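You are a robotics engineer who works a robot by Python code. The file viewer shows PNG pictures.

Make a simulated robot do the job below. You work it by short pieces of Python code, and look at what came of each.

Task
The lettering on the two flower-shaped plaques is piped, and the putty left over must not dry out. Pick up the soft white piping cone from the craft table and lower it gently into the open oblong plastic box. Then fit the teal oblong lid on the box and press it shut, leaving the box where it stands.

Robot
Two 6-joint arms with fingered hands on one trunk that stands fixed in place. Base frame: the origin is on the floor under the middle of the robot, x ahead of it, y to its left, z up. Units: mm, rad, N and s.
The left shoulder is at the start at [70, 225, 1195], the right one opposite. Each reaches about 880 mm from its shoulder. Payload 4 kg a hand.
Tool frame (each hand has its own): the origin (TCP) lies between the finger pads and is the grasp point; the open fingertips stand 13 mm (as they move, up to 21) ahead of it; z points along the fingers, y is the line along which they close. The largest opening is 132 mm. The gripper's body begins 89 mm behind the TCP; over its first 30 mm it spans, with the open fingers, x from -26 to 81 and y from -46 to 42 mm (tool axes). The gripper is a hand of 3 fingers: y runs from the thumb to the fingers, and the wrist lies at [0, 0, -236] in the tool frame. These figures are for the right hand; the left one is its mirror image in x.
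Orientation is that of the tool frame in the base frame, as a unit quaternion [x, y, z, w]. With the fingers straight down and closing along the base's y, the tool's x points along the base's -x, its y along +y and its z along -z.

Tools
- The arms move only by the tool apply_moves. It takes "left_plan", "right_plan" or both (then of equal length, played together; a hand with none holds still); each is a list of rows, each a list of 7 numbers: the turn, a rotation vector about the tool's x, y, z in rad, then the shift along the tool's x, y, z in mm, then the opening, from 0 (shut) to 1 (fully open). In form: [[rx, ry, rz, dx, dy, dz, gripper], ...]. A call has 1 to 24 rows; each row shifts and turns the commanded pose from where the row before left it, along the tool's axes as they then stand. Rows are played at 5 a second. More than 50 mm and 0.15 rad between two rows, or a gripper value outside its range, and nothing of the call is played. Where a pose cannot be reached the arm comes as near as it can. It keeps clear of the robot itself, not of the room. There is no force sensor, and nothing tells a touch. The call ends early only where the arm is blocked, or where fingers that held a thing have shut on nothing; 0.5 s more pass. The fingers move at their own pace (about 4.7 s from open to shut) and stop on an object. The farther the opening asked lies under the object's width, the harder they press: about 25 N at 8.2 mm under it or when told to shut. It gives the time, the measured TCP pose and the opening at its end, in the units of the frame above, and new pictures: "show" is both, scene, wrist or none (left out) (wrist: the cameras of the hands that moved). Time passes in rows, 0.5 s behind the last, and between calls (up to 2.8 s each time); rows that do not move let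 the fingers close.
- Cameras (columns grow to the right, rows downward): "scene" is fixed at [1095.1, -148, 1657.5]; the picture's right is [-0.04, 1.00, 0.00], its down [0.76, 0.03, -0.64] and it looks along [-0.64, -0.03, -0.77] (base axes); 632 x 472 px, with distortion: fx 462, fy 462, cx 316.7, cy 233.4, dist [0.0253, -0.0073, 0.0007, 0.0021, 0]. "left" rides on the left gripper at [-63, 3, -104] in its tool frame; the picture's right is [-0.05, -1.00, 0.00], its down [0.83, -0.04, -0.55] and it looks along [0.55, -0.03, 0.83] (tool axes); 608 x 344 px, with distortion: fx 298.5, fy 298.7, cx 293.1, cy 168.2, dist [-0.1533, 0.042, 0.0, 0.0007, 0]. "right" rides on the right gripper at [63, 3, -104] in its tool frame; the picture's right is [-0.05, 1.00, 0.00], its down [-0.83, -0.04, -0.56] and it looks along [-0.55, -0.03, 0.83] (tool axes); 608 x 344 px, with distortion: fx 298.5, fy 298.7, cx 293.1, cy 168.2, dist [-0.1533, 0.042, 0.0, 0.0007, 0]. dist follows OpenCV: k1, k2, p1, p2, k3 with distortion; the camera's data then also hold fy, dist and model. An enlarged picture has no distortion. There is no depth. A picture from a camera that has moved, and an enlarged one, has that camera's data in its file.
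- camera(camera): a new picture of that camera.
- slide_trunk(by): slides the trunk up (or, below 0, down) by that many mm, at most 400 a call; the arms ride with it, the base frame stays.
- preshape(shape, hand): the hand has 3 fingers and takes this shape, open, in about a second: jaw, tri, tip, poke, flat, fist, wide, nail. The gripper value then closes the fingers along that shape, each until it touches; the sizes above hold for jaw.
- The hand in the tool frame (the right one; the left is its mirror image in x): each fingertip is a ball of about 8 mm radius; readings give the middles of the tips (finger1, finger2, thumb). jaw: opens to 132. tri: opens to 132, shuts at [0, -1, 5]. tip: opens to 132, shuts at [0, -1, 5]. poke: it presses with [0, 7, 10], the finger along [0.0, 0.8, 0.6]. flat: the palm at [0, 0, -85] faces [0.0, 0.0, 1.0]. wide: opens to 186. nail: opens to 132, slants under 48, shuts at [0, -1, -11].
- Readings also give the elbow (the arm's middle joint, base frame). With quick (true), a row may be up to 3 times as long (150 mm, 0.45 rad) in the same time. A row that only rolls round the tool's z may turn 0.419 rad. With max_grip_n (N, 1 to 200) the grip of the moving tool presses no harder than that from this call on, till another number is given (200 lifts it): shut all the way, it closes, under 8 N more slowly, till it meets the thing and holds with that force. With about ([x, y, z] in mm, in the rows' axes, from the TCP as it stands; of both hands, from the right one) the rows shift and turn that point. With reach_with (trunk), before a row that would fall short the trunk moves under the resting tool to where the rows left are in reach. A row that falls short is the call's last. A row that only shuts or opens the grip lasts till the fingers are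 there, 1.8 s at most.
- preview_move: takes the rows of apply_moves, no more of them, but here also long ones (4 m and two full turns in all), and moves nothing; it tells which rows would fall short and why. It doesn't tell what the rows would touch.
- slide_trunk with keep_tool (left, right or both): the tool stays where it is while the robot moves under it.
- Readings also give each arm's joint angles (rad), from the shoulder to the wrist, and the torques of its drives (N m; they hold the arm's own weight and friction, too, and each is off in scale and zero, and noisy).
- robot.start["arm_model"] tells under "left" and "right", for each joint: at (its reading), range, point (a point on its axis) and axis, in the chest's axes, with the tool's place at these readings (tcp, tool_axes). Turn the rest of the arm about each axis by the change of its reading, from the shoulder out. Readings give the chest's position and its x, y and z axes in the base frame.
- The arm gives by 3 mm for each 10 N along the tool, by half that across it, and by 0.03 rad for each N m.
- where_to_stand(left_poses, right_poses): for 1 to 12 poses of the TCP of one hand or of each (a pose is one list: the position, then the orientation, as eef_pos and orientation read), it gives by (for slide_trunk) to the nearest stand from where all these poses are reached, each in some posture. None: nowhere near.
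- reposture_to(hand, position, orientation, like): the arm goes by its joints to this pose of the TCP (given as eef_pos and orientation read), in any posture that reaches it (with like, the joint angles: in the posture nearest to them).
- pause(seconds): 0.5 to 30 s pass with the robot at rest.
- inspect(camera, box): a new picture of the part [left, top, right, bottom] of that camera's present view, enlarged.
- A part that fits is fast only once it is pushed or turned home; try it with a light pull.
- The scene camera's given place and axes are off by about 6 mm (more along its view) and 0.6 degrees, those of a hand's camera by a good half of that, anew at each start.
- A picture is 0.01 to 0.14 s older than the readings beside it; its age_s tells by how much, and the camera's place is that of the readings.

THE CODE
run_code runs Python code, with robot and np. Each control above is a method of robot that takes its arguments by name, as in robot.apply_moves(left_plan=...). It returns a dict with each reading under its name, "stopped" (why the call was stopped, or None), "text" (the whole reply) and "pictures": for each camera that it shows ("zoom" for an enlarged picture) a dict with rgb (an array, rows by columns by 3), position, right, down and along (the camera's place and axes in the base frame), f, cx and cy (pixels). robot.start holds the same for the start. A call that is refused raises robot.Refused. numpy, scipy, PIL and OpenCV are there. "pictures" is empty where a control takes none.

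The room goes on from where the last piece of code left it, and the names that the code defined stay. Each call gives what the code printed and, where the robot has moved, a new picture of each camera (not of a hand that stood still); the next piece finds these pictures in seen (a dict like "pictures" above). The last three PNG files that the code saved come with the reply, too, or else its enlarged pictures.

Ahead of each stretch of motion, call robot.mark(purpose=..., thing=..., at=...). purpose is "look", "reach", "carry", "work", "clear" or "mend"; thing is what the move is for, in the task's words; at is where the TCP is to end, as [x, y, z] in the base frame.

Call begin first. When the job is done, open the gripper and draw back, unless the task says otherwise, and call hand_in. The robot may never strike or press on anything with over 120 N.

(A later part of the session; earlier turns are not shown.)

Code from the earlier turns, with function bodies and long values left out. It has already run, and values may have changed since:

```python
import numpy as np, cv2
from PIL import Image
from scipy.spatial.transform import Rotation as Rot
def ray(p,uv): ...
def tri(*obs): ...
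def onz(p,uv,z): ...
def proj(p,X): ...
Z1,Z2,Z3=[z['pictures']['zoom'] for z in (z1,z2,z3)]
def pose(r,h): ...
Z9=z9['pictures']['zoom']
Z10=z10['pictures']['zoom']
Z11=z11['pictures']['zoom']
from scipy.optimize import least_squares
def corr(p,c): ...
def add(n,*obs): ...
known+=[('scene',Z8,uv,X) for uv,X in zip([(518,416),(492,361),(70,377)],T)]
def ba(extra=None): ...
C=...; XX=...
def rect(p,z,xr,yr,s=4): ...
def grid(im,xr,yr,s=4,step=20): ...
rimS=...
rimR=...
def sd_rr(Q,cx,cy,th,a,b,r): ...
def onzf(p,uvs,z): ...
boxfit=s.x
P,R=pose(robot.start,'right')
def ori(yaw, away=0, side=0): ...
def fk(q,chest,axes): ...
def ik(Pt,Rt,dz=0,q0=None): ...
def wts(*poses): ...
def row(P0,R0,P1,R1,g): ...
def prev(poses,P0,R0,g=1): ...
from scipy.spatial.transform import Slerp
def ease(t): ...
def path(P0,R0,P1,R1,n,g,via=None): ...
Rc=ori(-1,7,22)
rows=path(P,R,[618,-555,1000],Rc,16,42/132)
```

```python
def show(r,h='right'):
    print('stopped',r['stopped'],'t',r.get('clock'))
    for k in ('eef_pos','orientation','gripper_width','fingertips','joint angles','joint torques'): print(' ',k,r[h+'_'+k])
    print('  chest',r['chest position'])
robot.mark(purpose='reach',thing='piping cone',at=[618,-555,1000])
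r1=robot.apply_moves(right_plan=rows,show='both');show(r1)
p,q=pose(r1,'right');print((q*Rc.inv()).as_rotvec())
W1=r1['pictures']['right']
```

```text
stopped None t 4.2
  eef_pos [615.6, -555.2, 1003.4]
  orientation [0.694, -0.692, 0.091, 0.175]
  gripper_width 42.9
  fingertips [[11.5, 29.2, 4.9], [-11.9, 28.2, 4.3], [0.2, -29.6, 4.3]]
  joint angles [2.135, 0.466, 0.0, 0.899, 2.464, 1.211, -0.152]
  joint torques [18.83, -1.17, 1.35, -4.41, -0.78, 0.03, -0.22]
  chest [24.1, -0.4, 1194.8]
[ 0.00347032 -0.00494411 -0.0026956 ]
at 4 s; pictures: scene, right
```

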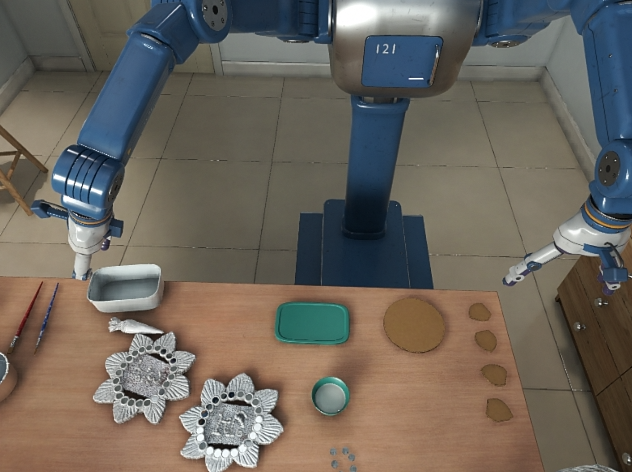

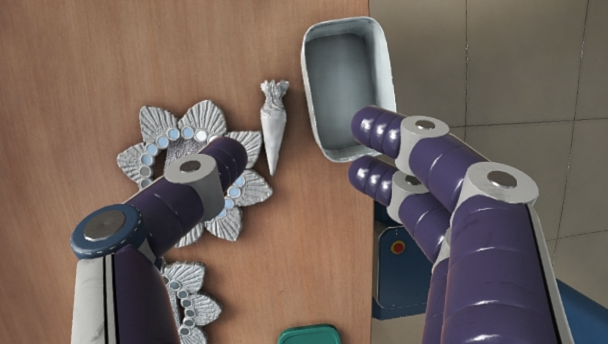

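```python
P1,R1=pose(r1,'right');W1c=corr(W1,C['right'])
def ontool(p,uv,Pt,Rt,x):
    o,d=ray(p,uv);o=Rt.inv().apply(o-Pt);d=Rt.inv().apply(d);return (o+d*(x-o[0])/d[0]).round(1)
for n,uv,x in [('th mid',(104,223),11.8),('th dist',(190,166),11.2),('f mid',(501,179),20.4),('f dist',(425,124),20.2),('th mid outer',(71,240),10.5),('f mid outer',(540,187),19.5),('f dist outer',(449,127),19.5),('th dist outer',(164,172),10.5)]:
    print(n,ontool(W1c,uv,P1,R1,x))
z=robot.inspect(camera='right',box=[130,5,420,190]);Z12=z['pictures']['zoom']
z=robot.inspect(camera='right',box=[130,75,310,185]);Z13=z['pictures']['zoom']
im=cv2.resize(W1['rgb'],None,fx=2,fy=2,interpolation=cv2.INTER_CUBIC)
def outline(cx,cy,th,a,b,r,z,n=12):
    o=[]
    for k,(sx,sy) in enumerate([(1,1),(-1,1),(-1,-1),(1,-1)]):
        for t in np.linspace(0,np.pi/2,n)+k*np.pi/2: o.append([sx*(a-r)+r*np.cos(t),sy*(b-r)+r*np.sin(t),0])
    return Rot.from_euler('z',th).apply(o)+[cx,cy,z]
for X in list(P1+R1.apply(r1['right_fingertips']))+[XX[n] for n in XX if n[0] in 'tm']+list(outline(*boxfit)):
    u,v=proj(W1c,X)[0]*2+.5;cv2.circle(im,(int(round(u)),int(round(v))),2,(255,0,0),-1)
Image.fromarray(im).save('a.png');Image.fromarray(Z12['rgb']).save('b.png');Image.fromarray(Z13['rgb']).save('c.png')
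```

```text
th mid [ 11.8 -52.6 -48.9]
th dist [ 11.2 -35.5 -20.8]
f mid [ 20.4  53.  -47.8]
f dist [ 20.2  44.9 -15.2]
th mid outer [ 10.5 -60.8 -54.1]
f mid outer [ 19.5  62.6 -50.8]
f dist outer [ 19.5  53.1 -16.6]
th dist outer [ 10.5 -44.5 -22.7]
at 4 s; pictures: a.png, b.png, c.png
```

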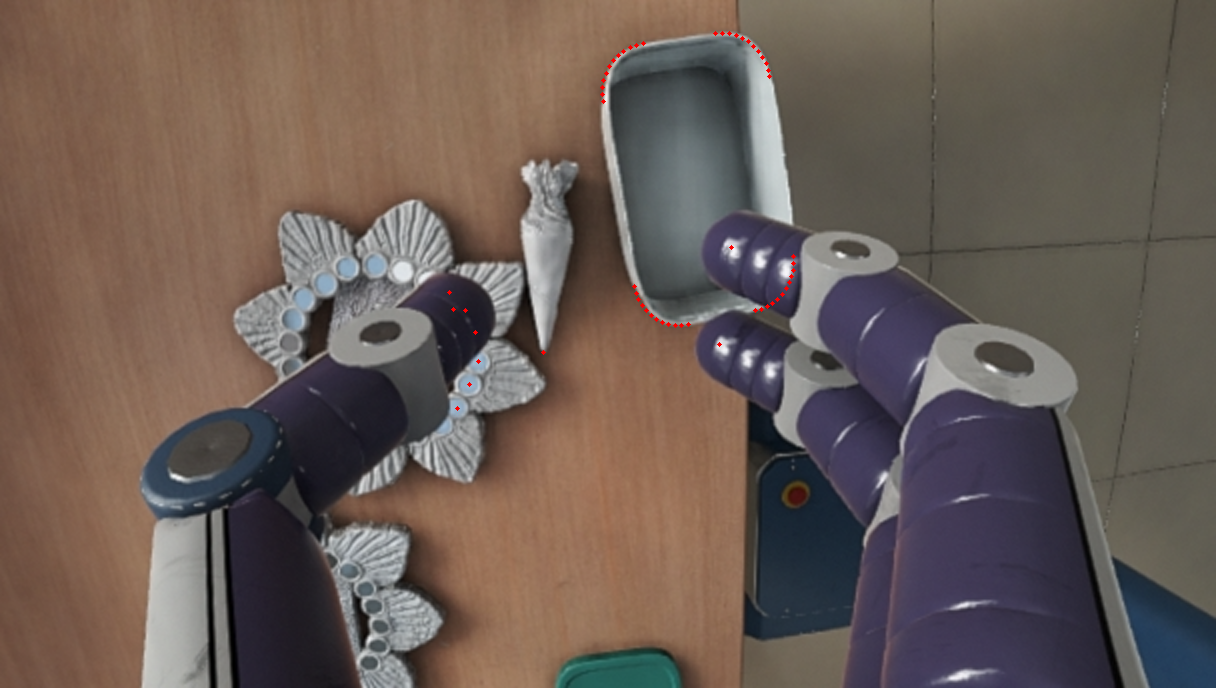

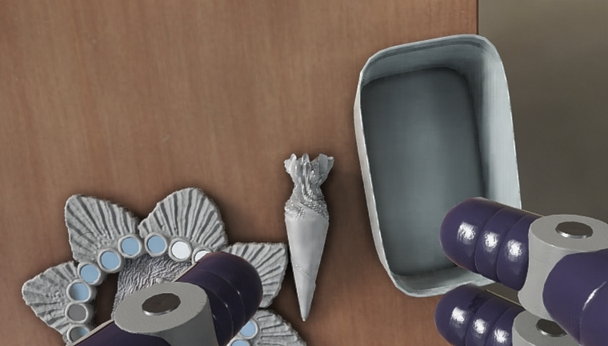

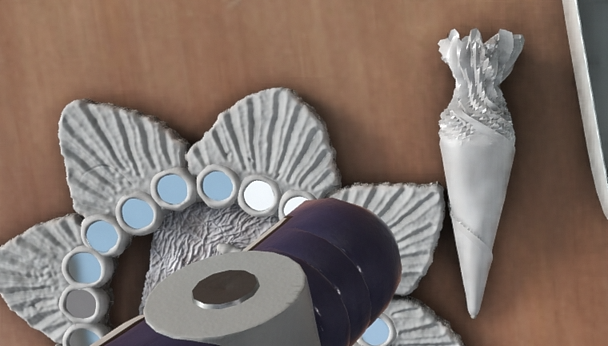

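```python
robot.mark(purpose='reach',thing='piping cone',at=[616,-555,883])
r2=robot.slide_trunk(by=-120);show(r2)
W2=robot.camera(camera='right')['pictures']['right']
z=robot.inspect(camera='right',box=[200,60,420,215]);Z14=z['pictures']['zoom']
```

```text
stopped None t 6.3
  eef_pos [614.8, -555.5, 886.0]
  orientation [0.694, -0.692, 0.091, 0.175]
  gripper_width 42.9
  fingertips [[11.5, 29.2, 4.9], [-11.9, 28.2, 4.3], [0.2, -29.6, 4.3]]
  joint angles [2.131, 0.464, 0.0, 0.892, 2.466, 1.215, -0.154]
  joint torques [17.77, -0.03, 0.22, -5.02, -0.85, 0.02, 0.16]
  chest [20.0, -0.9, 1074.8]
at 6 s; pictures: scene, right, left, 067_zoom.png
```

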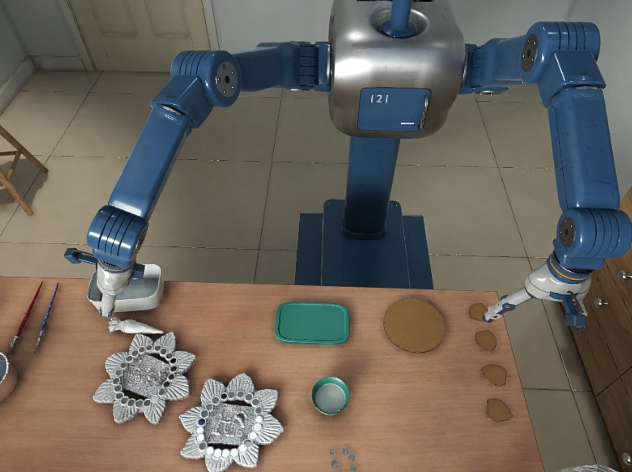

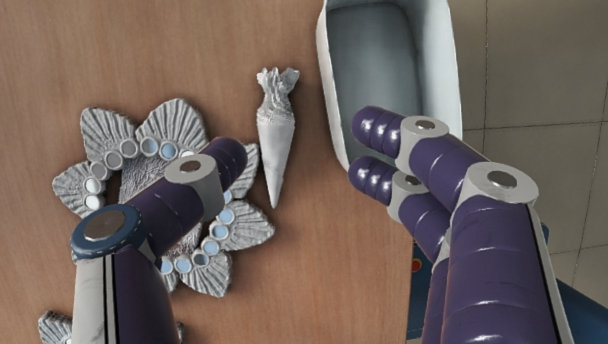

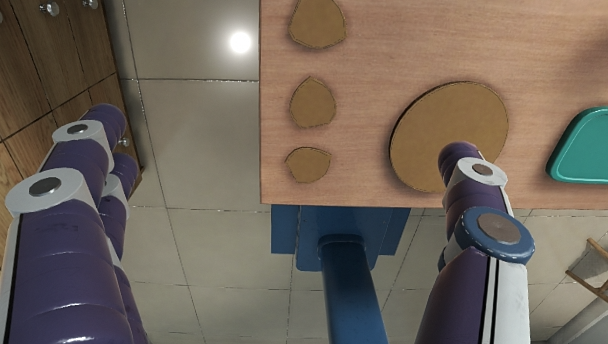

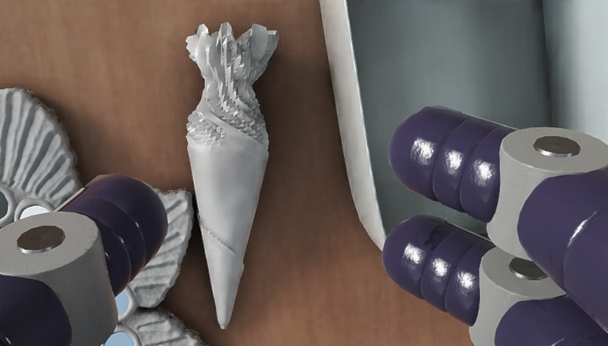

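```python
add('tip',('right',Z13,(473,318)),('right',Z14,(223.5,329)))
add('ptip',('right',Z13,(443,186)),('right',Z14,(191,194)))
P2,R2=pose(r2,'right')
T=P2+R2.apply(r2['right_fingertips'])
print(proj(corr(Z14,C['right']),T))
z=robot.inspect(camera='left',box=[240,60,400,220]);Z15=z['pictures']['zoom']
z=robot.inspect(camera='right',box=[170,170,330,270]);Z16=z['pictures']['zoom']
ex=lambda X:[(X['pet1'][2]-X['corner'][2]-3),(X['pet2'][2]-X['corner'][2]-3),(X['pet3'][2]-X['corner'][2]-3),(X['tip'][2]-X['corner'][2]-3)/3]
C,XX=ba(ex)
for n in XX: print(n,XX[n])
xr=(550,690);yr=(-630,-460)
ims=[grid(rect(corr(Z,C[c]),758,xr,yr,4),xr,yr,4,10) for c,Z in [('scene',Z9),('right',Z14)]]
Image.fromarray(np.hstack(ims)).save('a.png');Image.fromarray(Z15['rgb']).save('b.png');Image.fromarray(Z16['rgb']).save('c.png')
```

```text
[[421.18419068 144.66867184]
 [407.38400021 251.36306052]
 [114.95960016 213.31708594]]
cost 10.19037402951387 36
scene [0.0033 0.0076 0.0033 0.9627 2.5165 3.0738]
right [ 4.0000e-04 -1.8000e-03 -1.6000e-03 -1.9777e+00 -1.9581e+00 -3.2890e-01]
left [ 1.7000e-03  2.4000e-03  1.0000e-03  2.1387e+00 -1.1574e+00 -1.7300e-02]
tip [ 624.1 -489.6  752.9]
m0 [ 663.9 -508.1  762.2]
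m1 [ 668.7 -522.2  761.8]
m2 [ 677.3 -534.3  762.2]
m3 [ 664.3 -490.1  762.3]
m4 [ 671.2 -475.9  762.5]
m5 [ 680.4 -461.5  763. ]
ptip [ 632.7 -547.2  760.3]
corner [487.6 252.4 747.8]
pet1 [642.3 206.3 750.9]
pet2 [559.6 176.7 750.3]
pet3 [680.1 177.5 750.9]
at 6 s; pictures: a.png, b.png, c.png
```

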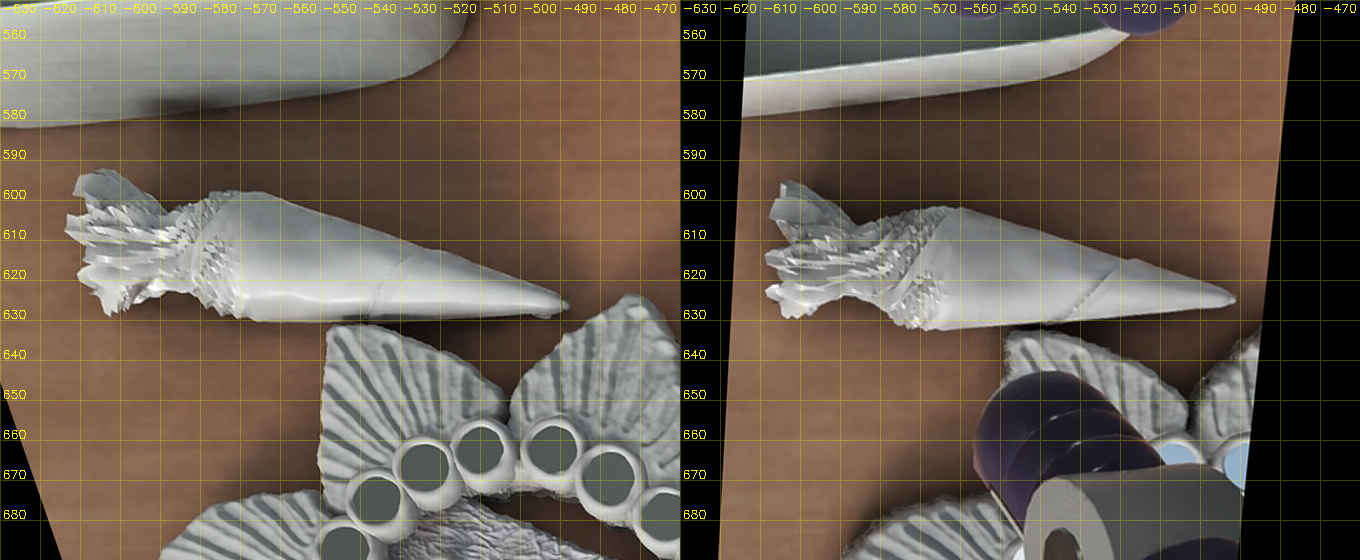

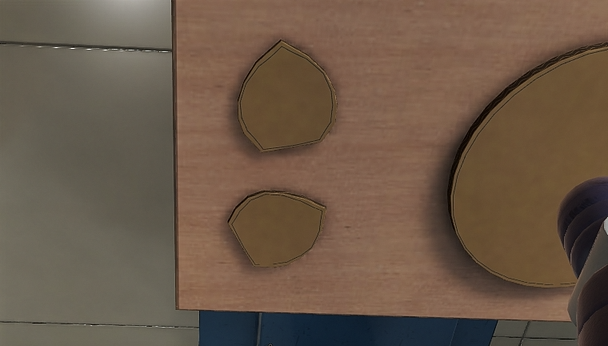

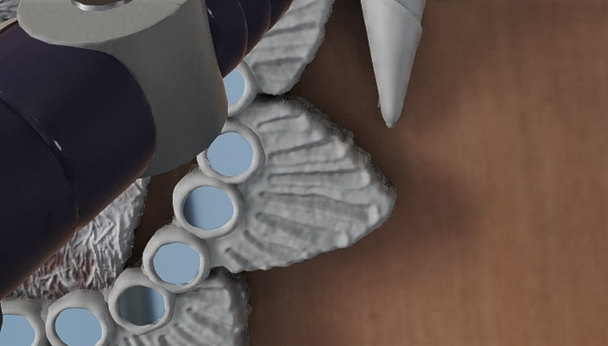

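```python
add('m3',('right',Z16,(231,155)));add('m4',('right',Z16,(208,207)));add('m5',('right',Z16,(177,263)))
add('corner',('left',Z15,(177,309)));add('pet1',('left',Z15,(281,41)));add('pet2',('left',Z15,(326,208)))
za=robot.inspect(camera='right',box=[330,95,450,215]);Z17=za['pictures']['zoom']
zb=robot.inspect(camera='right',box=[170,120,270,190]);Z18=zb['pictures']['zoom']
zc=robot.inspect(camera='right',box=[50,90,230,220]);Z19=zc['pictures']['zoom']
print(za['text'])
```

```text
2.74 times; it has an f, cx and cy of its own
at 6 s; pictures: 071_zoom.png, 072_zoom.png, 073_zoom.png
```

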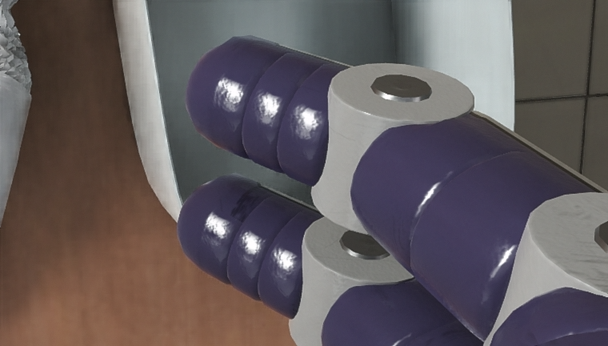

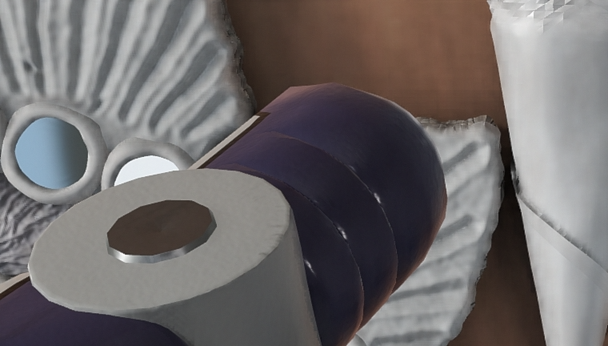

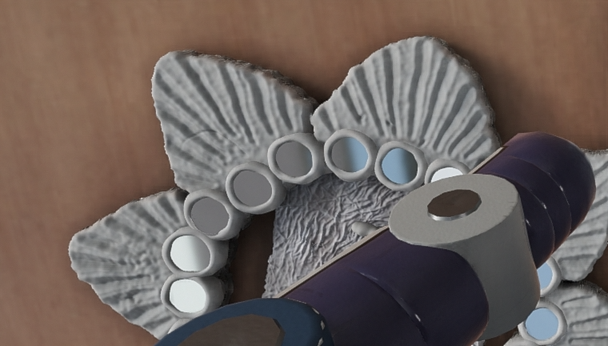

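```python
for i,(a,b) in enumerate(zip([(398,166),(348,156),(293,160),(251,187),(208,214),(189,253)],[(260,195),(217,185),(174,190),(137,214),(101,237),(85,268)])):
    add('n%d'%i,('right',Z19,a),('right',Z13,b))
known+=[('right',Z17,(239,98),T[0]),('right',Z17,(227,229),T[1]),('right',Z18,(348,189),T[2])]
C,XX=ba(ex)
for n in XX: print(n,XX[n])
for c,p,uv,X in known: print(c,(proj(corr(p,C[c]),X)[0]-uv).round(1),p['f'])
S11=corr(Z11,C['scene']);R3=corr(Z3,C['right']);R12=corr(Z12,C['right'])
rim12=[(354,105),(356,140),(364,200),(376,250),(387,278),(399,292),(417,298),(440,294),(520,200),(517,150),(509,95),(501,58),(490,41),(472,35),(440,38),(400,44),(377,52),(362,70)]
def sd_se(Q,cx,cy,th,a,b,n,m):
    d=Q[:,:2]-[cx,cy];c,s=np.cos(th),np.sin(th);u=np.abs(d@[c,s])/a;v=np.abs(d@[-s,c])/b
    F=u**n+v**m-1;g=np.hypot(n*u**(n-1)/a,m*v**(m-1)/b);return F/g
def f(x): return np.concatenate([sd_se(onzf(p,u,x[7]),*x[:7]) for p,u in [(S11,rimS),(R3,rimR),(R12,rim12)]])
s=least_squares(f,[532,-587,.11,47,77,4,6,803]);print(s.x.round(3),s.fun.round(1));boxse=s.x
xr=(590,680);yr=(-560,-460)
ims=[grid(rect(corr(Z,C[c]),757,xr,yr,5),xr,yr,5,10) for c,Z in [('scene',Z9),('right',Z14),('right',Z16),('right',Z10)]]
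Image.fromarray(np.vstack([np.hstack(ims[:2]),np.hstack(ims[2:])])).save('a.png')
# table edge in several views
for zt in (746,748,750,752):
    print(zt,onz(R3,(0,83),zt),onz(R3,(607,62),zt),onz(corr(Z1,C['scene']),(0,141),zt),onz(corr(Z1,C['scene']),(630,160),zt),onz(R12,(477,10),zt),onz(corr(W2,C['right']),(408,330),zt))
```

```text
cost 24.26757805892823 60
scene [3.2000e-03 7.3000e-03 2.2000e-03 1.3471e+00 3.0359e+00 2.8258e+00]
right [-1.4000e-03  2.1000e-03 -5.4000e-03 -3.5342e+00 -2.0274e+00  2.7400e-02]
left [ 0.0029  0.0035  0.002   1.5972 -1.3857  0.802 ]
tip [ 624.7 -489.1  752.8]
m0 [ 665.  -507.6  762. ]
m1 [ 669.8 -521.7  761.7]
m2 [ 678.4 -533.8  762.1]
m3 [ 665.6 -489.3  762.6]
m4 [ 672.7 -475.5  762.4]
m5 [ 682.  -461.1  762.9]
ptip [ 633.5 -546.7  760.2]
corner [488.5 252.1 749.1]
pet1 [643.5 206.  752.2]
pet2 [560.8 176.3 751.7]
pet3 [680.7 177.6 752. ]
n0 [ 702.2 -549.9  774.8]
n1 [ 719.1 -553.9  768.7]
n2 [ 734.9 -553.8  770.7]
n3 [ 752.1 -545.3  764.5]
n4 [ 767.5 -537.4  763.4]
n5 [ 774.7 -525.6  765.3]
scene [-2.  -2.1] 2569.8
scene [-0.9 -2.4] 2569.8
scene [-0.2 -2.4] 2569.8
scene [-2.5  4. ] 2152.5
scene [-1.9  0.1] 2152.5
scene [ 0.  -1.4] 2152.5
right [ 1.5 -2. ] 818.6
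right [-6.5  3.5] 818.6
right [-3.9 -2. ] 1432.5
[ 5.31921e+02 -5.87846e+02  1.12000e-01  4.74350e+01  7.61930e+01
  5.07700e+00  4.53900e+00  8.01795e+02] [-0.1 -0.4 -0.3  0.1  0.2 -0.4 -0.8 -0.2  0.5  0.6  0.4  0.7 -0.6 -1.6
 -0.9 -0.5 -0.2 -0.2 -0.5 -0.8 -0.2  0.  -0.5 -0.7 -0.2 -0.1 -1.  -0.3
  0.1  0.  -0.1 -0.5 -0.7 -0.3  0.2 -0.3 -0.1 -0.  -1.3 -0.6 -1.4 -0.1
  0.3  0.4  1.7  2.6  3.4  1.9  0.7  0.2  0.7  0.1  0.4  1.5  0.3  0.8
  0.9  0.3  0.3  0.7  0.1 -0.7]
746 [ 493.2 -727.3  746. ] [ 492.9 -406.7  746. ] [ 488.1 -769.6  746. ] [ 487.4 -420.2  746. ] [ 488.3 -696.8  746. ] [ 486.8 -324.8  746. ]
748 [ 492.4 -725.6  748. ] [ 492.1 -407.2  748. ] [ 489.5 -768.2  748. ] [ 488.7 -419.6  748. ] [ 489.  -696.2  748. ] [ 487.9 -326.8  748. ]
750 [ 491.5 -724.   750. ] [ 491.2 -407.6  750. ] [ 490.8 -766.8  750. ] [ 490.1 -419.   750. ] [ 489.8 -695.6  750. ] [ 489.  -328.8  750. ]
752 [ 490.7 -722.4  752. ] [ 490.4 -408.   752. ] [ 492.2 -765.5  752. ] [ 491.4 -418.4  752. ] [ 490.5 -694.9  752. ] [ 490.  -330.7  752. ]
at 6 s; pictures: a.png
```

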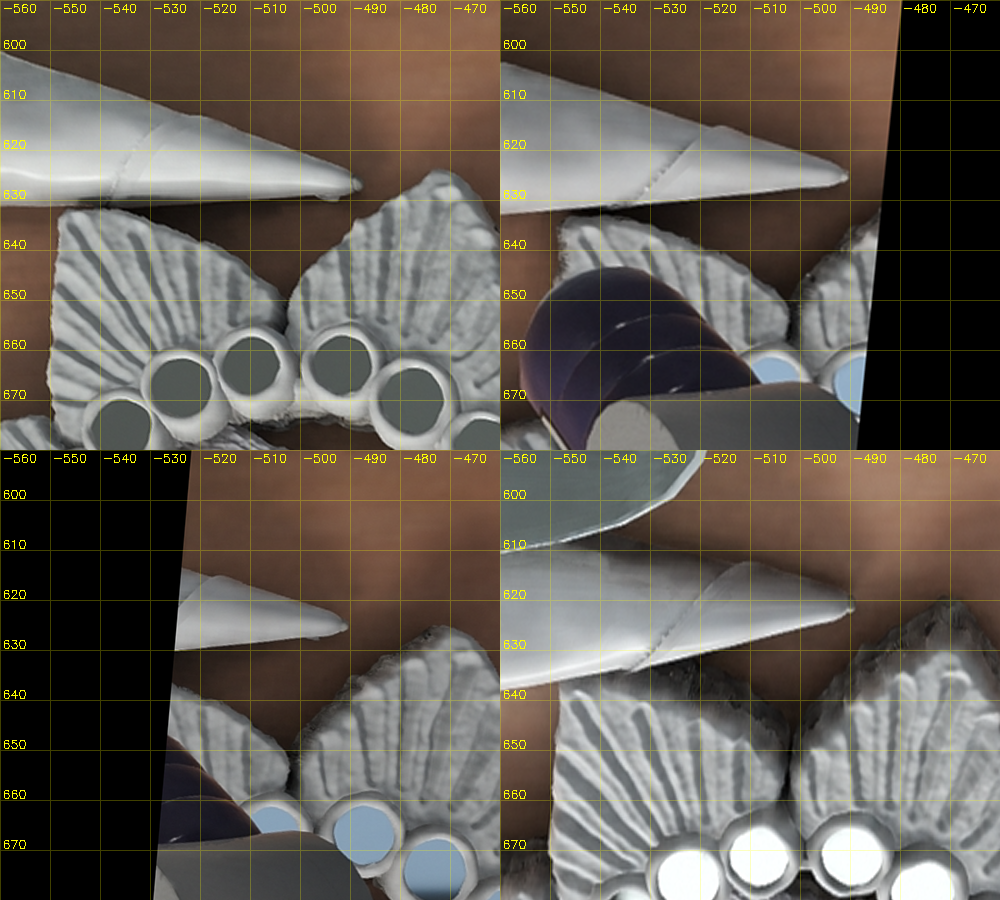

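```python
W0=corr(robot.start['pictures']['right'],C['right'])
for n,a,x in [('th mid',(90,230),11.8),('th dist',(103,172),11.2),('f mid',(533,187),21),('f dist',(504,130),21)]:
    print('open',n,ontool(W0,a,P,R,x))
for n,Z,a,x in [('th mid',W2,(104,223),11.8),('th dist',Z18,(160,229),11.2),('f mid',W2,(501,179),21),('f dist',Z17,(401,86),21),('f2 dist',Z17,(368,243),-3),('f dist outer',Z17,(474,103),20),('f dist inner',Z17,(328,88),20),('th dist outer',Z18,(28,270),10),('th dist inner',Z18,(292,215),10)]:
    print('43',n,ontool(corr(Z,C['right']),a,P2,R2,x))
```

```text
open th mid [ 11.8 -57.1 -49.6]
open th dist [ 11.2 -70.1 -19.8]
open f mid [ 21.   58.8 -49.6]
open f dist [ 21.   69.8 -19. ]
43 th mid [ 11.8 -53.1 -46.2]
43 th dist [ 11.2 -36.3 -18.4]
43 f mid [ 21.   51.3 -45. ]
43 f dist [ 21.   43.1 -13.3]
43 f2 dist [ -3.   44.2 -11.7]
43 f dist outer [ 20.   50.3 -16.4]
43 f dist inner [ 20.   35.4 -11. ]
43 th dist outer [ 10.  -44.9 -21.1]
43 th dist inner [ 10.  -27.9 -15.4]
at 6 s; pictures: none, as the robot has not moved
```

```python
from functools import lru_cache
from scipy.optimize import fsolve,minimize
@lru_cache(None)
def fing2d(w):
    e=lambda a:np.array([np.sin(a),np.cos(a)]);b=np.array([29,-90.])
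    def ch(a1,a2,a3,L3): 
        m=b+50*e(a1);d=m+32.6*e(a2);return np.array([b,m,d,d+L3*e(a3)])
    s=fsolve(lambda x:ch(x[0],x[0]-x[1],x[0]-1.62*x[1],23.2)[3]-[w/2+8,4.6],[.45,.7]);F=ch(s[0],s[0]-s[1],s[0]-1.62*s[1],23.2)
    a3=np.radians(np.interp(w,[0,43,132],[-23,-16.4,10.3]))
    s=fsolve(lambda x:ch(x[0],x[1],a3,24.2)[3]-[w/2+8.5,4.4],[.5,-.5]);Tn=ch(s[0],s[1],a3,24.2)*[-1,1]
    return F,Tn
ws=np.arange(0,133,4.);FT=np.array([fing2d(w) for w in ws])
def hand(w,n=6):
    i=np.clip(w/4,0,len(ws)-1.001);k=int(i);F,Tn=FT[k]*(1-(i-k))+FT[k+1]*(i-k)
    o=[];rr=[]
    for x,Ch,r in[(12,F,8),(-12,F,8),(0,Tn,8.8)]:
        for j in range(3):
            for t in np.arange(1,n+1)/n: o.append([x,*(Ch[j]*(1-t)+Ch[j+1]*t)]);rr.append(r)
    return np.array(o),np.array(rr)
for w in (10,28,43,100): print(w,[a.round(0).tolist() for a in fing2d(w)])
ZT=750.;BX=[531.9,-587.6,.112,47.3,76.2,5,5];RIM=802
tt=np.linspace(0,2*np.pi,600)
from scipy.spatial import cKDTree
def se_out(cx,cy,th,a,b,n,z,N=400):
    t=np.linspace(0,2*np.pi,N,endpoint=False);c,s=np.cos(t),np.sin(t);r=(np.abs(c/a)**n+np.abs(s/b)**n)**(-1/n)
    return Rot.from_euler('z',th).apply(np.c_[r*c,r*s,0*r])+[cx,cy,z]
wall=cKDTree(np.vstack([se_out(*BX[:3],BX[3]-3*(RIM-z)/52,BX[4]-4*(RIM-z)/52,5,z) for z in np.linspace(ZT,RIM,40)]))
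cy_=np.array([-611,-598,-588,-578,-570,-560,-550,-540,-530,-520,-510,-500,-491.]);cr=np.array([15,12,10,13.5,14.8,13.8,12.2,10.7,9,7.3,5.6,3.8,2.])
yy=np.arange(-598,-490.,1);CR=np.interp(yy,cy_,cr);CA=np.c_[624.7+(yy+489)*.098,yy,ZT+np.interp(yy,[-611,-570,-491],[19,14.8,2.5])]
def dcone(X,r):
    d=np.linalg.norm(CA-X,axis=1)-CR-r;i=d.argmin();n=(CA[i]-X);return d[i],n/np.linalg.norm(n)
from matplotlib.path import Path
```

```text
10 [[[29.0, -90.0], [42.0, -42.0], [30.0, -12.0], [13.0, 5.0]], [[-29.0, -90.0], [-44.0, -42.0], [-22.0, -18.0], [-13.0, 4.0]]]
28 [[[29.0, -90.0], [48.0, -44.0], [38.0, -13.0], [22.0, 5.0]], [[-29.0, -90.0], [-50.0, -45.0], [-30.0, -19.0], [-23.0, 4.0]]]
43 [[[29.0, -90.0], [51.0, -45.0], [44.0, -14.0], [29.0, 5.0]], [[-29.0, -90.0], [-54.0, -47.0], [-37.0, -19.0], [-30.0, 4.0]]]
100 [[[29.0, -90.0], [60.0, -50.0], [63.0, -18.0], [58.0, 5.0]], [[-29.0, -90.0], [-62.0, -52.0], [-58.0, -20.0], [-58.0, 4.0]]]
Traceback (most recent call last):
  File "code18", line 32, in <module>
    from matplotlib.path import Path
ModuleNotFoundError: No module named 'matplotlib'
at 6 s; pictures: none, as the robot has not moved
```

```python
pl=np.array([(695,-592),(680,-580),(674,-550),(650,-549.5),(633,-547.5),(633,-537),(638,-523),(643,-514),(650,-505),(652,-502),(643,-498),(634,-488),(624.5,-472),(640,-458),(700,-440)],np.float32)
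plh=cv2.convexHull(pl)[:,0]
def dplaque(X,r,poly):
    d=np.array([max(0,-cv2.pointPolygonTest(poly,(float(x[0]),float(x[1])),True)) for x in X]);return (np.hypot(d,np.maximum(X[:,2]-760.5,0))-r).min()
def grasp(y,zc,away,side,flip):
    def Rm(yaw): return ori(yaw,away,side)*Rot.from_euler('z',np.pi*flip)
    def tips(x): return np.array([x[0],y,zc])+Rm(x[1]).apply([[12,x[2]/2+8,0],[-12,x[2]/2+8,0],[0,-x[2]/2-8.5,0]])
    s=least_squares(lambda x:[dcone(t,r)[0] for t,r in zip(tips(x),(8,8,8.5))],[620,-5,34],diff_step=None)
    if s.cost>.05: return None
    x=s.x;Rg=Rm(x[1]);Pg=np.array([x[0],y,zc])-Rg.apply([0,0,4.5])
    N=np.array([dcone(t,r)[1] for t,r in zip(tips(x),(8,8,8.5))])
    H,rr=hand(x[2]+3);Hw=Pg+Rg.apply(H)
    wr=Pg+Rg.apply([0,0,-236])
    return dict(y=y,zc=zc,away=away,side=side,flip=flip,x=round(x[0],1),yaw=round(x[1],1),w=round(x[2],1),el=np.degrees(np.arcsin(-N[:,2])).round(),box=round((wall.query(Hw)[0]-rr).min(),1),tab=round((Hw[:,2]-rr).min()-ZT,1),pl=round(dplaque(Hw,rr,pl),1),hull=round(dplaque(Hw,rr,plh),1),reach=round(np.hypot(wr[0]-72,wr[1]+225)),wz=round(wr[2]),P=Pg,R=Rg)
res=[]
for y in range(-570,-503,5):
  for flip in (0,1):
    for away in (-10,0,10,20,30):
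      for side in (0,10,20,30,40,50):
        for zc in (759,761,764,767,770,773):
            g=grasp(y,zc,away,side,flip)
            if g and g['box']>1 and g['tab']>-.5 and g['pl']>-1.5 and g['reach']<643: res.append(g)
def wedge(g): return (g['el'][2]+g['el'][:2].mean())/2
for y in range(-570,-503,5):
  for flip in (0,1):
    c=sorted([g for g in res if g['y']==y and g['flip']==flip],key=lambda g:wedge(g)+.1*g['side'])[:2]
    for g in c: print({k:(float(v) if np.isscalar(v) else v.tolist()) for k,v in g.items() if k not in 'PR'},wedge(g))
```

```text
0, 51.0, 11.0], 'box': 10.6, 'tab': 6.6, 'pl': -0.1, 'hull': -3.5, 'reach': 599.0, 'wz': 922.0} 19.5
{'y': -555.0, 'zc': 773.0, 'away': -10.0, 'side': 40.0, 'flip': 1.0, 'x': 616.7, 'yaw': -20.3, 'w': 21.1, 'el': [16.0, 57.0, 20.0], 'box': 6.3, 'tab': 10.7, 'pl': 1.9, 'hull': 0.4, 'reach': 594.0, 'wz': 954.0} 28.25
{'y': -550.0, 'zc': 773.0, 'away': 10.0, 'side': 30.0, 'flip': 0.0, 'x': 620.7, 'yaw': -1.0, 'w': 18.1, 'el': [52.0, 28.0, 22.0], 'box': 6.1, 'tab': 11.0, 'pl': 0.7, 'hull': 0.5, 'reach': 622.0, 'wz': 978.0} 31.0
{'y': -550.0, 'zc': 773.0, 'away': -10.0, 'side': 40.0, 'flip': 1.0, 'x': 617.2, 'yaw': -21.6, 'w': 18.7, 'el': [19.0, 58.0, 23.0], 'box': 11.2, 'tab': 10.6, 'pl': 0.1, 'hull': 0.1, 'reach': 597.0, 'wz': 954.0} 30.75
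{'y': -545.0, 'zc': 773.0, 'away': 10.0, 'side': 30.0, 'flip': 0.0, 'x': 621.1, 'yaw': 0.4, 'w': 15.3, 'el': [55.0, 30.0, 26.0], 'box': 8.2, 'tab': 11.2, 'pl': 0.7, 'hull': 0.7, 'reach': 618.0, 'wz': 978.0} 34.25
{'y': -545.0, 'zc': 773.0, 'away': 0.0, 'side': 20.0, 'flip': 1.0, 'x': 618.9, 'yaw': -3.0, 'w': 16.1, 'el': [30.0, 39.0, 32.0], 'box': 2.6, 'tab': 10.8, 'pl': 0.3, 'hull': 0.3, 'reach': 600.0, 'wz': 999.0} 33.25
{'y': -545.0, 'zc': 773.0, 'away': -10.0, 'side': 40.0, 'flip': 1.0, 'x': 617.7, 'yaw': -25.6, 'w': 16.3, 'el': [21.0, 62.0, 28.0], 'box': 18.5, 'tab': 10.4, 'pl': -0.1, 'hull': -0.1, 'reach': 607.0, 'wz': 954.0} 34.75
{'y': -540.0, 'zc': 773.0, 'away': 0.0, 'side': 10.0, 'flip': 0.0, 'x': 620.9, 'yaw': -17.2, 'w': 13.2, 'el': [38.0, 47.0, 35.0], 'box': 2.6, 'tab': 12.8, 'pl': 3.8, 'hull': 3.8, 'reach': 625.0, 'wz': 1010.0} 38.75
{'y': -540.0, 'zc': 773.0, 'away': 0.0, 'side': 20.0, 'flip': 0.0, 'x': 620.0, 'yaw': -7.6, 'w': 12.8, 'el': [43.0, 34.0, 37.0], 'box': 2.5, 'tab': 10.8, 'pl': 3.8, 'hull': 3.8, 'reach': 606.0, 'wz': 999.0} 37.75
{'y': -540.0, 'zc': 773.0, 'away': 0.0, 'side': 10.0, 'flip': 1.0, 'x': 618.5, 'yaw': 6.0, 'w': 13.4, 'el': [47.0, 38.0, 35.0], 'box': 1.9, 'tab': 12.8, 'pl': 2.8, 'hull': 2.3, 'reach': 607.0, 'wz': 1010.0} 38.75
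{'y': -540.0, 'zc': 773.0, 'away': 0.0, 'side': 20.0, 'flip': 1.0, 'x': 619.4, 'yaw': -3.5, 'w': 12.8, 'el': [34.0, 43.0, 37.0], 'box': 4.8, 'tab': 10.8, 'pl': 0.3, 'hull': 0.3, 'reach': 600.0, 'wz': 999.0} 37.75
{'y': -535.0, 'zc': 770.0, 'away': 0.0, 'side': 0.0, 'flip': 0.0, 'x': 622.3, 'yaw': -25.7, 'w': 15.1, 'el': [28.0, 52.0, 27.0], 'box': 2.2, 'tab': 11.3, 'pl': 0.8, 'hull': 0.8, 'reach': 632.0, 'wz': 1010.0} 33.5
{'y': -535.0, 'zc': 770.0, 'away': 0.0, 'side': 10.0, 'flip': 0.0, 'x': 621.2, 'yaw': -16.4, 'w': 14.5, 'el': [33.0, 39.0, 29.0], 'box': 2.6, 'tab': 9.8, 'pl': 0.8, 'hull': 0.8, 'reach': 623.0, 'wz': 1007.0} 32.5
{'y': -535.0, 'zc': 773.0, 'away': 0.0, 'side': 10.0, 'flip': 1.0, 'x': 618.8, 'yaw': 7.5, 'w': 9.7, 'el': [53.0, 43.0, 39.0], 'box': 3.5, 'tab': 12.8, 'pl': 4.3, 'hull': 2.3, 'reach': 604.0, 'wz': 1010.0} 43.5
{'y': -535.0, 'zc': 773.0, 'away': 0.0, 'side': 20.0, 'flip': 1.0, 'x': 619.8, 'yaw': -4.4, 'w': 9.2, 'el': [40.0, 47.0, 42.0], 'box': 7.9, 'tab': 10.8, 'pl': 0.6, 'hull': 0.3, 'reach': 599.0, 'wz': 999.0} 42.75
{'y': -530.0, 'zc': 770.0, 'away': 0.0, 'side': 10.0, 'flip': 0.0, 'x': 621.8, 'yaw': -17.6, 'w': 11.3, 'el': [37.0, 45.0, 33.0], 'box': 5.8, 'tab': 9.8, 'pl': 0.8, 'hull': 0.8, 'reach': 622.0, 'wz': 1007.0} 37.0
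{'y': -530.0, 'zc': 770.0, 'away': 0.0, 'side': 20.0, 'flip': 0.0, 'x': 621.1, 'yaw': -8.3, 'w': 10.8, 'el': [43.0, 33.0, 35.0], 'box': 5.6, 'tab': 7.8, 'pl': 0.8, 'hull': 0.8, 'reach': 604.0, 'wz': 996.0} 36.5
{'y': -530.0, 'zc': 770.0, 'away': 0.0, 'side': 10.0, 'flip': 1.0, 'x': 619.5, 'yaw': 6.3, 'w': 11.5, 'el': [45.0, 37.0, 33.0], 'box': 2.7, 'tab': 9.8, 'pl': 2.2, 'hull': -0.7, 'reach': 604.0, 'wz': 1007.0} 37.0
{'y': -530.0, 'zc': 770.0, 'away': 0.0, 'side': 0.0, 'flip': 1.0, 'x': 618.0, 'yaw': 18.9, 'w': 12.3, 'el': [63.0, 32.0, 30.0], 'box': 1.3, 'tab': 11.3, 'pl': 1.4, 'hull': 1.4, 'reach': 625.0, 'wz': 1010.0} 38.75
{'y': -525.0, 'zc': 770.0, 'away': 0.0, 'side': 20.0, 'flip': 0.0, 'x': 621.5, 'yaw': -7.7, 'w': 7.2, 'el': [47.0, 39.0, 41.0], 'box': 8.6, 'tab': 7.8, 'pl': 0.9, 'hull': 0.8, 'reach': 602.0, 'wz': 996.0} 42.0
{'y': -525.0, 'zc': 770.0, 'away': 0.0, 'side': 10.0, 'flip': 0.0, 'x': 622.5, 'yaw': -19.3, 'w': 7.6, 'el': [41.0, 54.0, 39.0], 'box': 9.6, 'tab': 9.8, 'pl': 0.8, 'hull': 0.8, 'reach': 622.0, 'wz': 1007.0} 43.25
{'y': -525.0, 'zc': 767.0, 'away': 0.0, 'side': 10.0, 'flip': 1.0, 'x': 620.3, 'yaw': 5.5, 'w': 12.4, 'el': [37.0, 30.0, 27.0], 'box': 2.5, 'tab': 6.8, 'pl': 0.5, 'hull': -3.7, 'reach': 603.0, 'wz': 1004.0} 30.25
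{'y': -525.0, 'zc': 770.0, 'away': 0.0, 'side': 10.0, 'flip': 1.0, 'x': 619.8, 'yaw': 8.0, 'w': 7.8, 'el': [54.0, 41.0, 37.0], 'box': 4.6, 'tab': 9.8, 'pl': 3.5, 'hull': -0.7, 'reach': 601.0, 'wz': 1007.0} 42.25
{'y': -520.0, 'zc': 767.0, 'away': -10.0, 'side': 10.0, 'flip': 0.0, 'x': 620.7, 'yaw': -14.5, 'w': 9.2, 'el': [26.0, 32.0, 41.0], 'box': 1.2, 'tab': 4.4, 'pl': 0.8, 'hull': 0.3, 'reach': 574.0, 'wz': 1000.0} 35.0
{'y': -520.0, 'zc': 767.0, 'away': -10.0, 'side': 20.0, 'flip': 0.0, 'x': 620.2, 'yaw': -7.1, 'w': 8.6, 'el': [31.0, 21.0, 43.0], 'box': 2.0, 'tab': 2.5, 'pl': 1.1, 'hull': 0.3, 'reach': 560.0, 'wz': 990.0} 34.5
{'y': -520.0, 'zc': 767.0, 'away': 0.0, 'side': 10.0, 'flip': 1.0, 'x': 620.7, 'yaw': 6.3, 'w': 9.2, 'el': [44.0, 34.0, 32.0], 'box': 4.8, 'tab': 6.8, 'pl': 0.5, 'hull': -3.7, 'reach': 600.0, 'wz': 1004.0} 35.5
{'y': -520.0, 'zc': 767.0, 'away': 0.0, 'side': 20.0, 'flip': 1.0, 'x': 621.3, 'yaw': -2.2, 'w': 8.7, 'el': [31.0, 41.0, 34.0], 'box': 12.1, 'tab': 4.8, 'pl': 0.5, 'hull': -5.7, 'reach': 592.0, 'wz': 993.0} 35.0
{'y': -515.0, 'zc': 764.0, 'away': -10.0, 'side': 10.0, 'flip': 0.0, 'x': 621.5, 'yaw': -14.1, 'w': 9.9, 'el': [19.0, 23.0, 35.0], 'box': 3.9, 'tab': 1.3, 'pl': -1.4, 'hull': -2.6, 'reach': 572.0, 'wz': 997.0} 28.0
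{'y': -515.0, 'zc': 767.0, 'away': 0.0, 'side': 20.0, 'flip': 0.0, 'x': 622.5, 'yaw': -8.0, 'w': 5.1, 'el': [46.0, 37.0, 39.0], 'box': 13.8, 'tab': 4.8, 'pl': -0.0, 'hull': -2.2, 'reach': 599.0, 'wz': 993.0} 40.25
{'y': -515.0, 'zc': 764.0, 'away': -10.0, 'side': 20.0, 'flip': 1.0, 'x': 620.3, 'yaw': 1.3, 'w': 9.4, 'el': [35.0, 43.0, 17.0], 'box': 6.1, 'tab': 2.7, 'pl': 0.8, 'hull': -6.2, 'reach': 549.0, 'wz': 987.0} 28.0
{'y': -515.0, 'zc': 764.0, 'away': -10.0, 'side': 30.0, 'flip': 1.0, 'x': 620.6, 'yaw': -6.6, 'w': 8.8, 'el': [23.0, 51.0, 19.0], 'box': 20.9, 'tab': 2.4, 'pl': 0.4, 'hull': -8.0, 'reach': 552.0, 'wz': 969.0} 28.0
{'y': -510.0, 'zc': 764.0, 'away': -10.0, 'side': 0.0, 'flip': 0.0, 'x': 622.7, 'yaw': -23.0, 'w': 7.2, 'el': [18.0, 45.0, 37.0], 'box': 7.9, 'tab': 3.6, 'pl': -0.1, 'hull': -2.8, 'reach': 578.0, 'wz': 1001.0} 34.25
{'y': -510.0, 'zc': 764.0, 'away': -10.0, 'side': 10.0, 'flip': 0.0, 'x': 621.9, 'yaw': -14.7, 'w': 6.8, 'el': [24.0, 31.0, 40.0], 'box': 8.8, 'tab': 1.6, 'pl': 0.8, 'hull': -2.9, 'reach': 571.0, 'wz': 997.0} 33.75
{'y': -510.0, 'zc': 764.0, 'away': -10.0, 'side': 20.0, 'flip': 1.0, 'x': 620.7, 'yaw': 0.6, 'w': 6.3, 'el': [41.0, 49.0, 23.0], 'box': 11.7, 'tab': 3.0, 'pl': -1.3, 'hull': -6.4, 'reach': 548.0, 'wz': 987.0} 34.0
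{'y': -510.0, 'zc': 767.0, 'away': -10.0, 'side': 20.0, 'flip': 1.0, 'x': 620.2, 'yaw': -2.4, 'w': 0.3, 'el': [57.0, 63.0, 38.0], 'box': 14.8, 'tab': 6.5, 'pl': 2.2, 'hull': -4.0, 'reach': 550.0, 'wz': 990.0} 49.0
{'y': -505.0, 'zc': 761.0, 'away': 0.0, 'side': 10.0, 'flip': 0.0, 'x': 623.9, 'yaw': -17.0, 'w': 7.3, 'el': [25.0, 34.0, 22.0], 'box': 19.0, 'tab': 0.8, 'pl': -0.9, 'hull': -8.2, 'reach': 613.0, 'wz': 998.0} 25.75
{'y': -505.0, 'zc': 761.0, 'away': -10.0, 'side': 0.0, 'flip': 0.0, 'x': 623.2, 'yaw': -20.5, 'w': 7.5, 'el': [10.0, 36.0, 31.0], 'box': 10.4, 'tab': 0.6, 'pl': -0.0, 'hull': -5.8, 'reach': 577.0, 'wz': 998.0} 27.0
{'y': -505.0, 'zc': 767.0, 'away': -10.0, 'side': 20.0, 'flip': 1.0, 'x': 620.5, 'yaw': -6.3, 'w': -6.1, 'el': [64.0, 72.0, 51.0], 'box': 23.2, 'tab': 6.3, 'pl': 0.2, 'hull': -4.2, 'reach': 554.0, 'wz': 990.0} 59.5
at 6 s; pictures: none, as the robot has not moved
```

```python
def pg(g): print(' '.join('%s=%s'%(k,(round(float(v),1) if np.isscalar(v) else v.tolist())) for k,v in g.items() if k not in 'PR'),'wedge',wedge(g))
for y in range(-590,-570,5):
  for flip in (0,1):
    for away in (-10,0,10,20,30):
      for side in (0,10,20,30,40,50):
        for zc in (764,767,770,773):
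            g=grasp(y,zc,away,side,flip)
            if g and g['box']>1 and g['tab']>-.5 and g['pl']>-1.5 and g['reach']<643: res.append(g)
for y in range(-590,-550,5):
  for flip in (0,1):
    for g in sorted([g for g in res if g['y']==y and g['flip']==flip],key=lambda g:wedge(g)+.5*g['side'])[:3]: pg(g)
```

```text
y=-575.0 zc=767.0 away=-10.0 side=50.0 flip=1.0 x=613.8 yaw=-25.4 w=27.7 el=[-8.0, 41.0, -4.0] box=4.7 tab=3.9 pl=17.9 hull=7.5 reach=621.0 wz=919.0 wedge 6.25
y=-575.0 zc=773.0 away=0.0 side=30.0 flip=1.0 x=615.1 yaw=-25.7 w=26.8 el=[6.0, 35.0, 21.0] box=3.7 tab=8.9 pl=19.8 hull=10.7 reach=642.0 wz=981.0 wedge 20.75
y=-575.0 zc=773.0 away=-10.0 side=40.0 flip=1.0 x=613.1 yaw=-35.4 w=27.9 el=[10.0, 57.0, 12.0] box=8.9 tab=10.1 pl=26.5 hull=17.3 reach=638.0 wz=954.0 wedge 22.75
y=-570.0 zc=767.0 away=0.0 side=50.0 flip=1.0 x=615.5 yaw=-18.2 w=27.3 el=[-18.0, 29.0, 6.0] box=2.9 tab=-0.3 pl=6.9 hull=-2.6 reach=625.0 wz=922.0 wedge 5.75
y=-570.0 zc=767.0 away=-10.0 side=50.0 flip=1.0 x=615.1 yaw=-20.9 w=27.5 el=[-8.0, 41.0, -3.0] box=2.9 tab=3.9 pl=12.0 hull=2.8 reach=606.0 wz=919.0 wedge 6.75
y=-570.0 zc=770.0 away=-10.0 side=40.0 flip=1.0 x=614.3 yaw=-33.9 w=28.7 el=[4.0, 49.0, 6.0] box=10.4 tab=7.0 pl=20.4 hull=11.1 reach=634.0 wz=951.0 wedge 16.25
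y=-565.0 zc=764.0 away=10.0 side=40.0 flip=0.0 x=618.1 yaw=-11.5 w=27.6 el=[28.0, -7.0, -11.0] box=1.3 tab=1.1 pl=6.8 hull=-0.2 reach=639.0 wz=945.0 wedge -0.25
y=-565.0 zc=764.0 away=10.0 side=50.0 flip=0.0 x=618.3 yaw=-12.1 w=27.2 el=[32.0, -11.0, -11.0] box=2.9 tab=0.9 pl=4.2 hull=-1.9 reach=633.0 wz=916.0 wedge -0.25
y=-565.0 zc=770.0 away=0.0 side=40.0 flip=1.0 x=616.7 yaw=-18.5 w=26.0 el=[-4.0, 34.0, 16.0] box=3.1 tab=4.2 pl=5.8 hull=-1.0 reach=624.0 wz=954.0 wedge 15.5
y=-565.0 zc=773.0 away=0.0 side=30.0 flip=1.0 x=616.9 yaw=-19.1 w=24.2 el=[9.0, 38.0, 24.0] box=3.4 tab=8.9 pl=7.2 hull=1.9 reach=627.0 wz=981.0 wedge 23.75
y=-560.0 zc=764.0 away=10.0 side=50.0 flip=0.0 x=619.0 yaw=-12.7 w=26.3 el=[32.0, -9.0, -9.0] box=4.7 tab=0.8 pl=1.2 hull=-4.0 reach=634.0 wz=916.0 wedge 1.25
y=-560.0 zc=767.0 away=10.0 side=40.0 flip=0.0 x=619.0 yaw=-7.4 w=26.0 el=[36.0, 2.0, -1.0] box=1.9 tab=4.3 pl=3.5 hull=-1.9 reach=627.0 wz=948.0 wedge 9.0
y=-560.0 zc=770.0 away=10.0 side=30.0 flip=0.0 x=619.3 yaw=-5.3 w=24.9 el=[40.0, 15.0, 7.0] box=1.3 tab=7.4 pl=5.6 hull=0.1 reach=633.0 wz=975.0 wedge 17.25
y=-560.0 zc=773.0 away=0.0 side=30.0 flip=1.0 x=617.5 yaw=-13.2 w=22.8 el=[12.0, 39.0, 25.0] box=1.8 tab=8.9 pl=1.0 hull=-1.4 reach=613.0 wz=981.0 wedge 25.25
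y=-560.0 zc=770.0 away=0.0 side=50.0 flip=1.0 x=617.5 yaw=-21.1 w=25.1 el=[-6.0, 39.0, 18.0] box=12.2 tab=2.7 pl=1.8 hull=-4.0 reach=633.0 wz=925.0 wedge 17.25
y=-560.0 zc=770.0 away=-10.0 side=50.0 flip=1.0 x=616.3 yaw=-24.7 w=25.5 el=[3.0, 52.0, 9.0] box=12.5 tab=6.7 pl=6.5 hull=0.4 reach=617.0 wz=922.0 wedge 18.25
y=-555.0 zc=764.0 away=10.0 side=40.0 flip=0.0 x=619.4 yaw=-12.8 w=25.6 el=[30.0, -3.0, -8.0] box=4.9 tab=1.3 pl=-0.4 hull=-5.6 reach=640.0 wz=945.0 wedge 2.75
y=-555.0 zc=767.0 away=10.0 side=40.0 flip=0.0 x=619.6 yaw=-7.2 w=24.5 el=[37.0, 4.0, 1.0] box=3.7 tab=4.4 pl=-0.2 hull=-4.5 reach=625.0 wz=948.0 wedge 10.75
y=-555.0 zc=770.0 away=10.0 side=30.0 flip=0.0 x=619.9 yaw=-6.6 w=23.3 el=[40.0, 18.0, 9.0] box=3.3 tab=7.5 pl=1.8 hull=-2.1 reach=635.0 wz=975.0 wedge 19.0
y=-555.0 zc=770.0 away=-10.0 side=50.0 flip=1.0 x=616.9 yaw=-19.3 w=23.3 el=[5.0, 51.0, 11.0] box=10.6 tab=6.6 pl=-0.1 hull=-3.5 reach=599.0 wz=922.0 wedge 19.5
y=-555.0 zc=773.0 away=-10.0 side=40.0 flip=1.0 x=616.7 yaw=-20.3 w=21.1 el=[16.0, 57.0, 20.0] box=6.3 tab=10.7 pl=1.9 hull=0.4 reach=594.0 wz=954.0 wedge 28.25
at 6 s; pictures: none, as the robot has not moved
```

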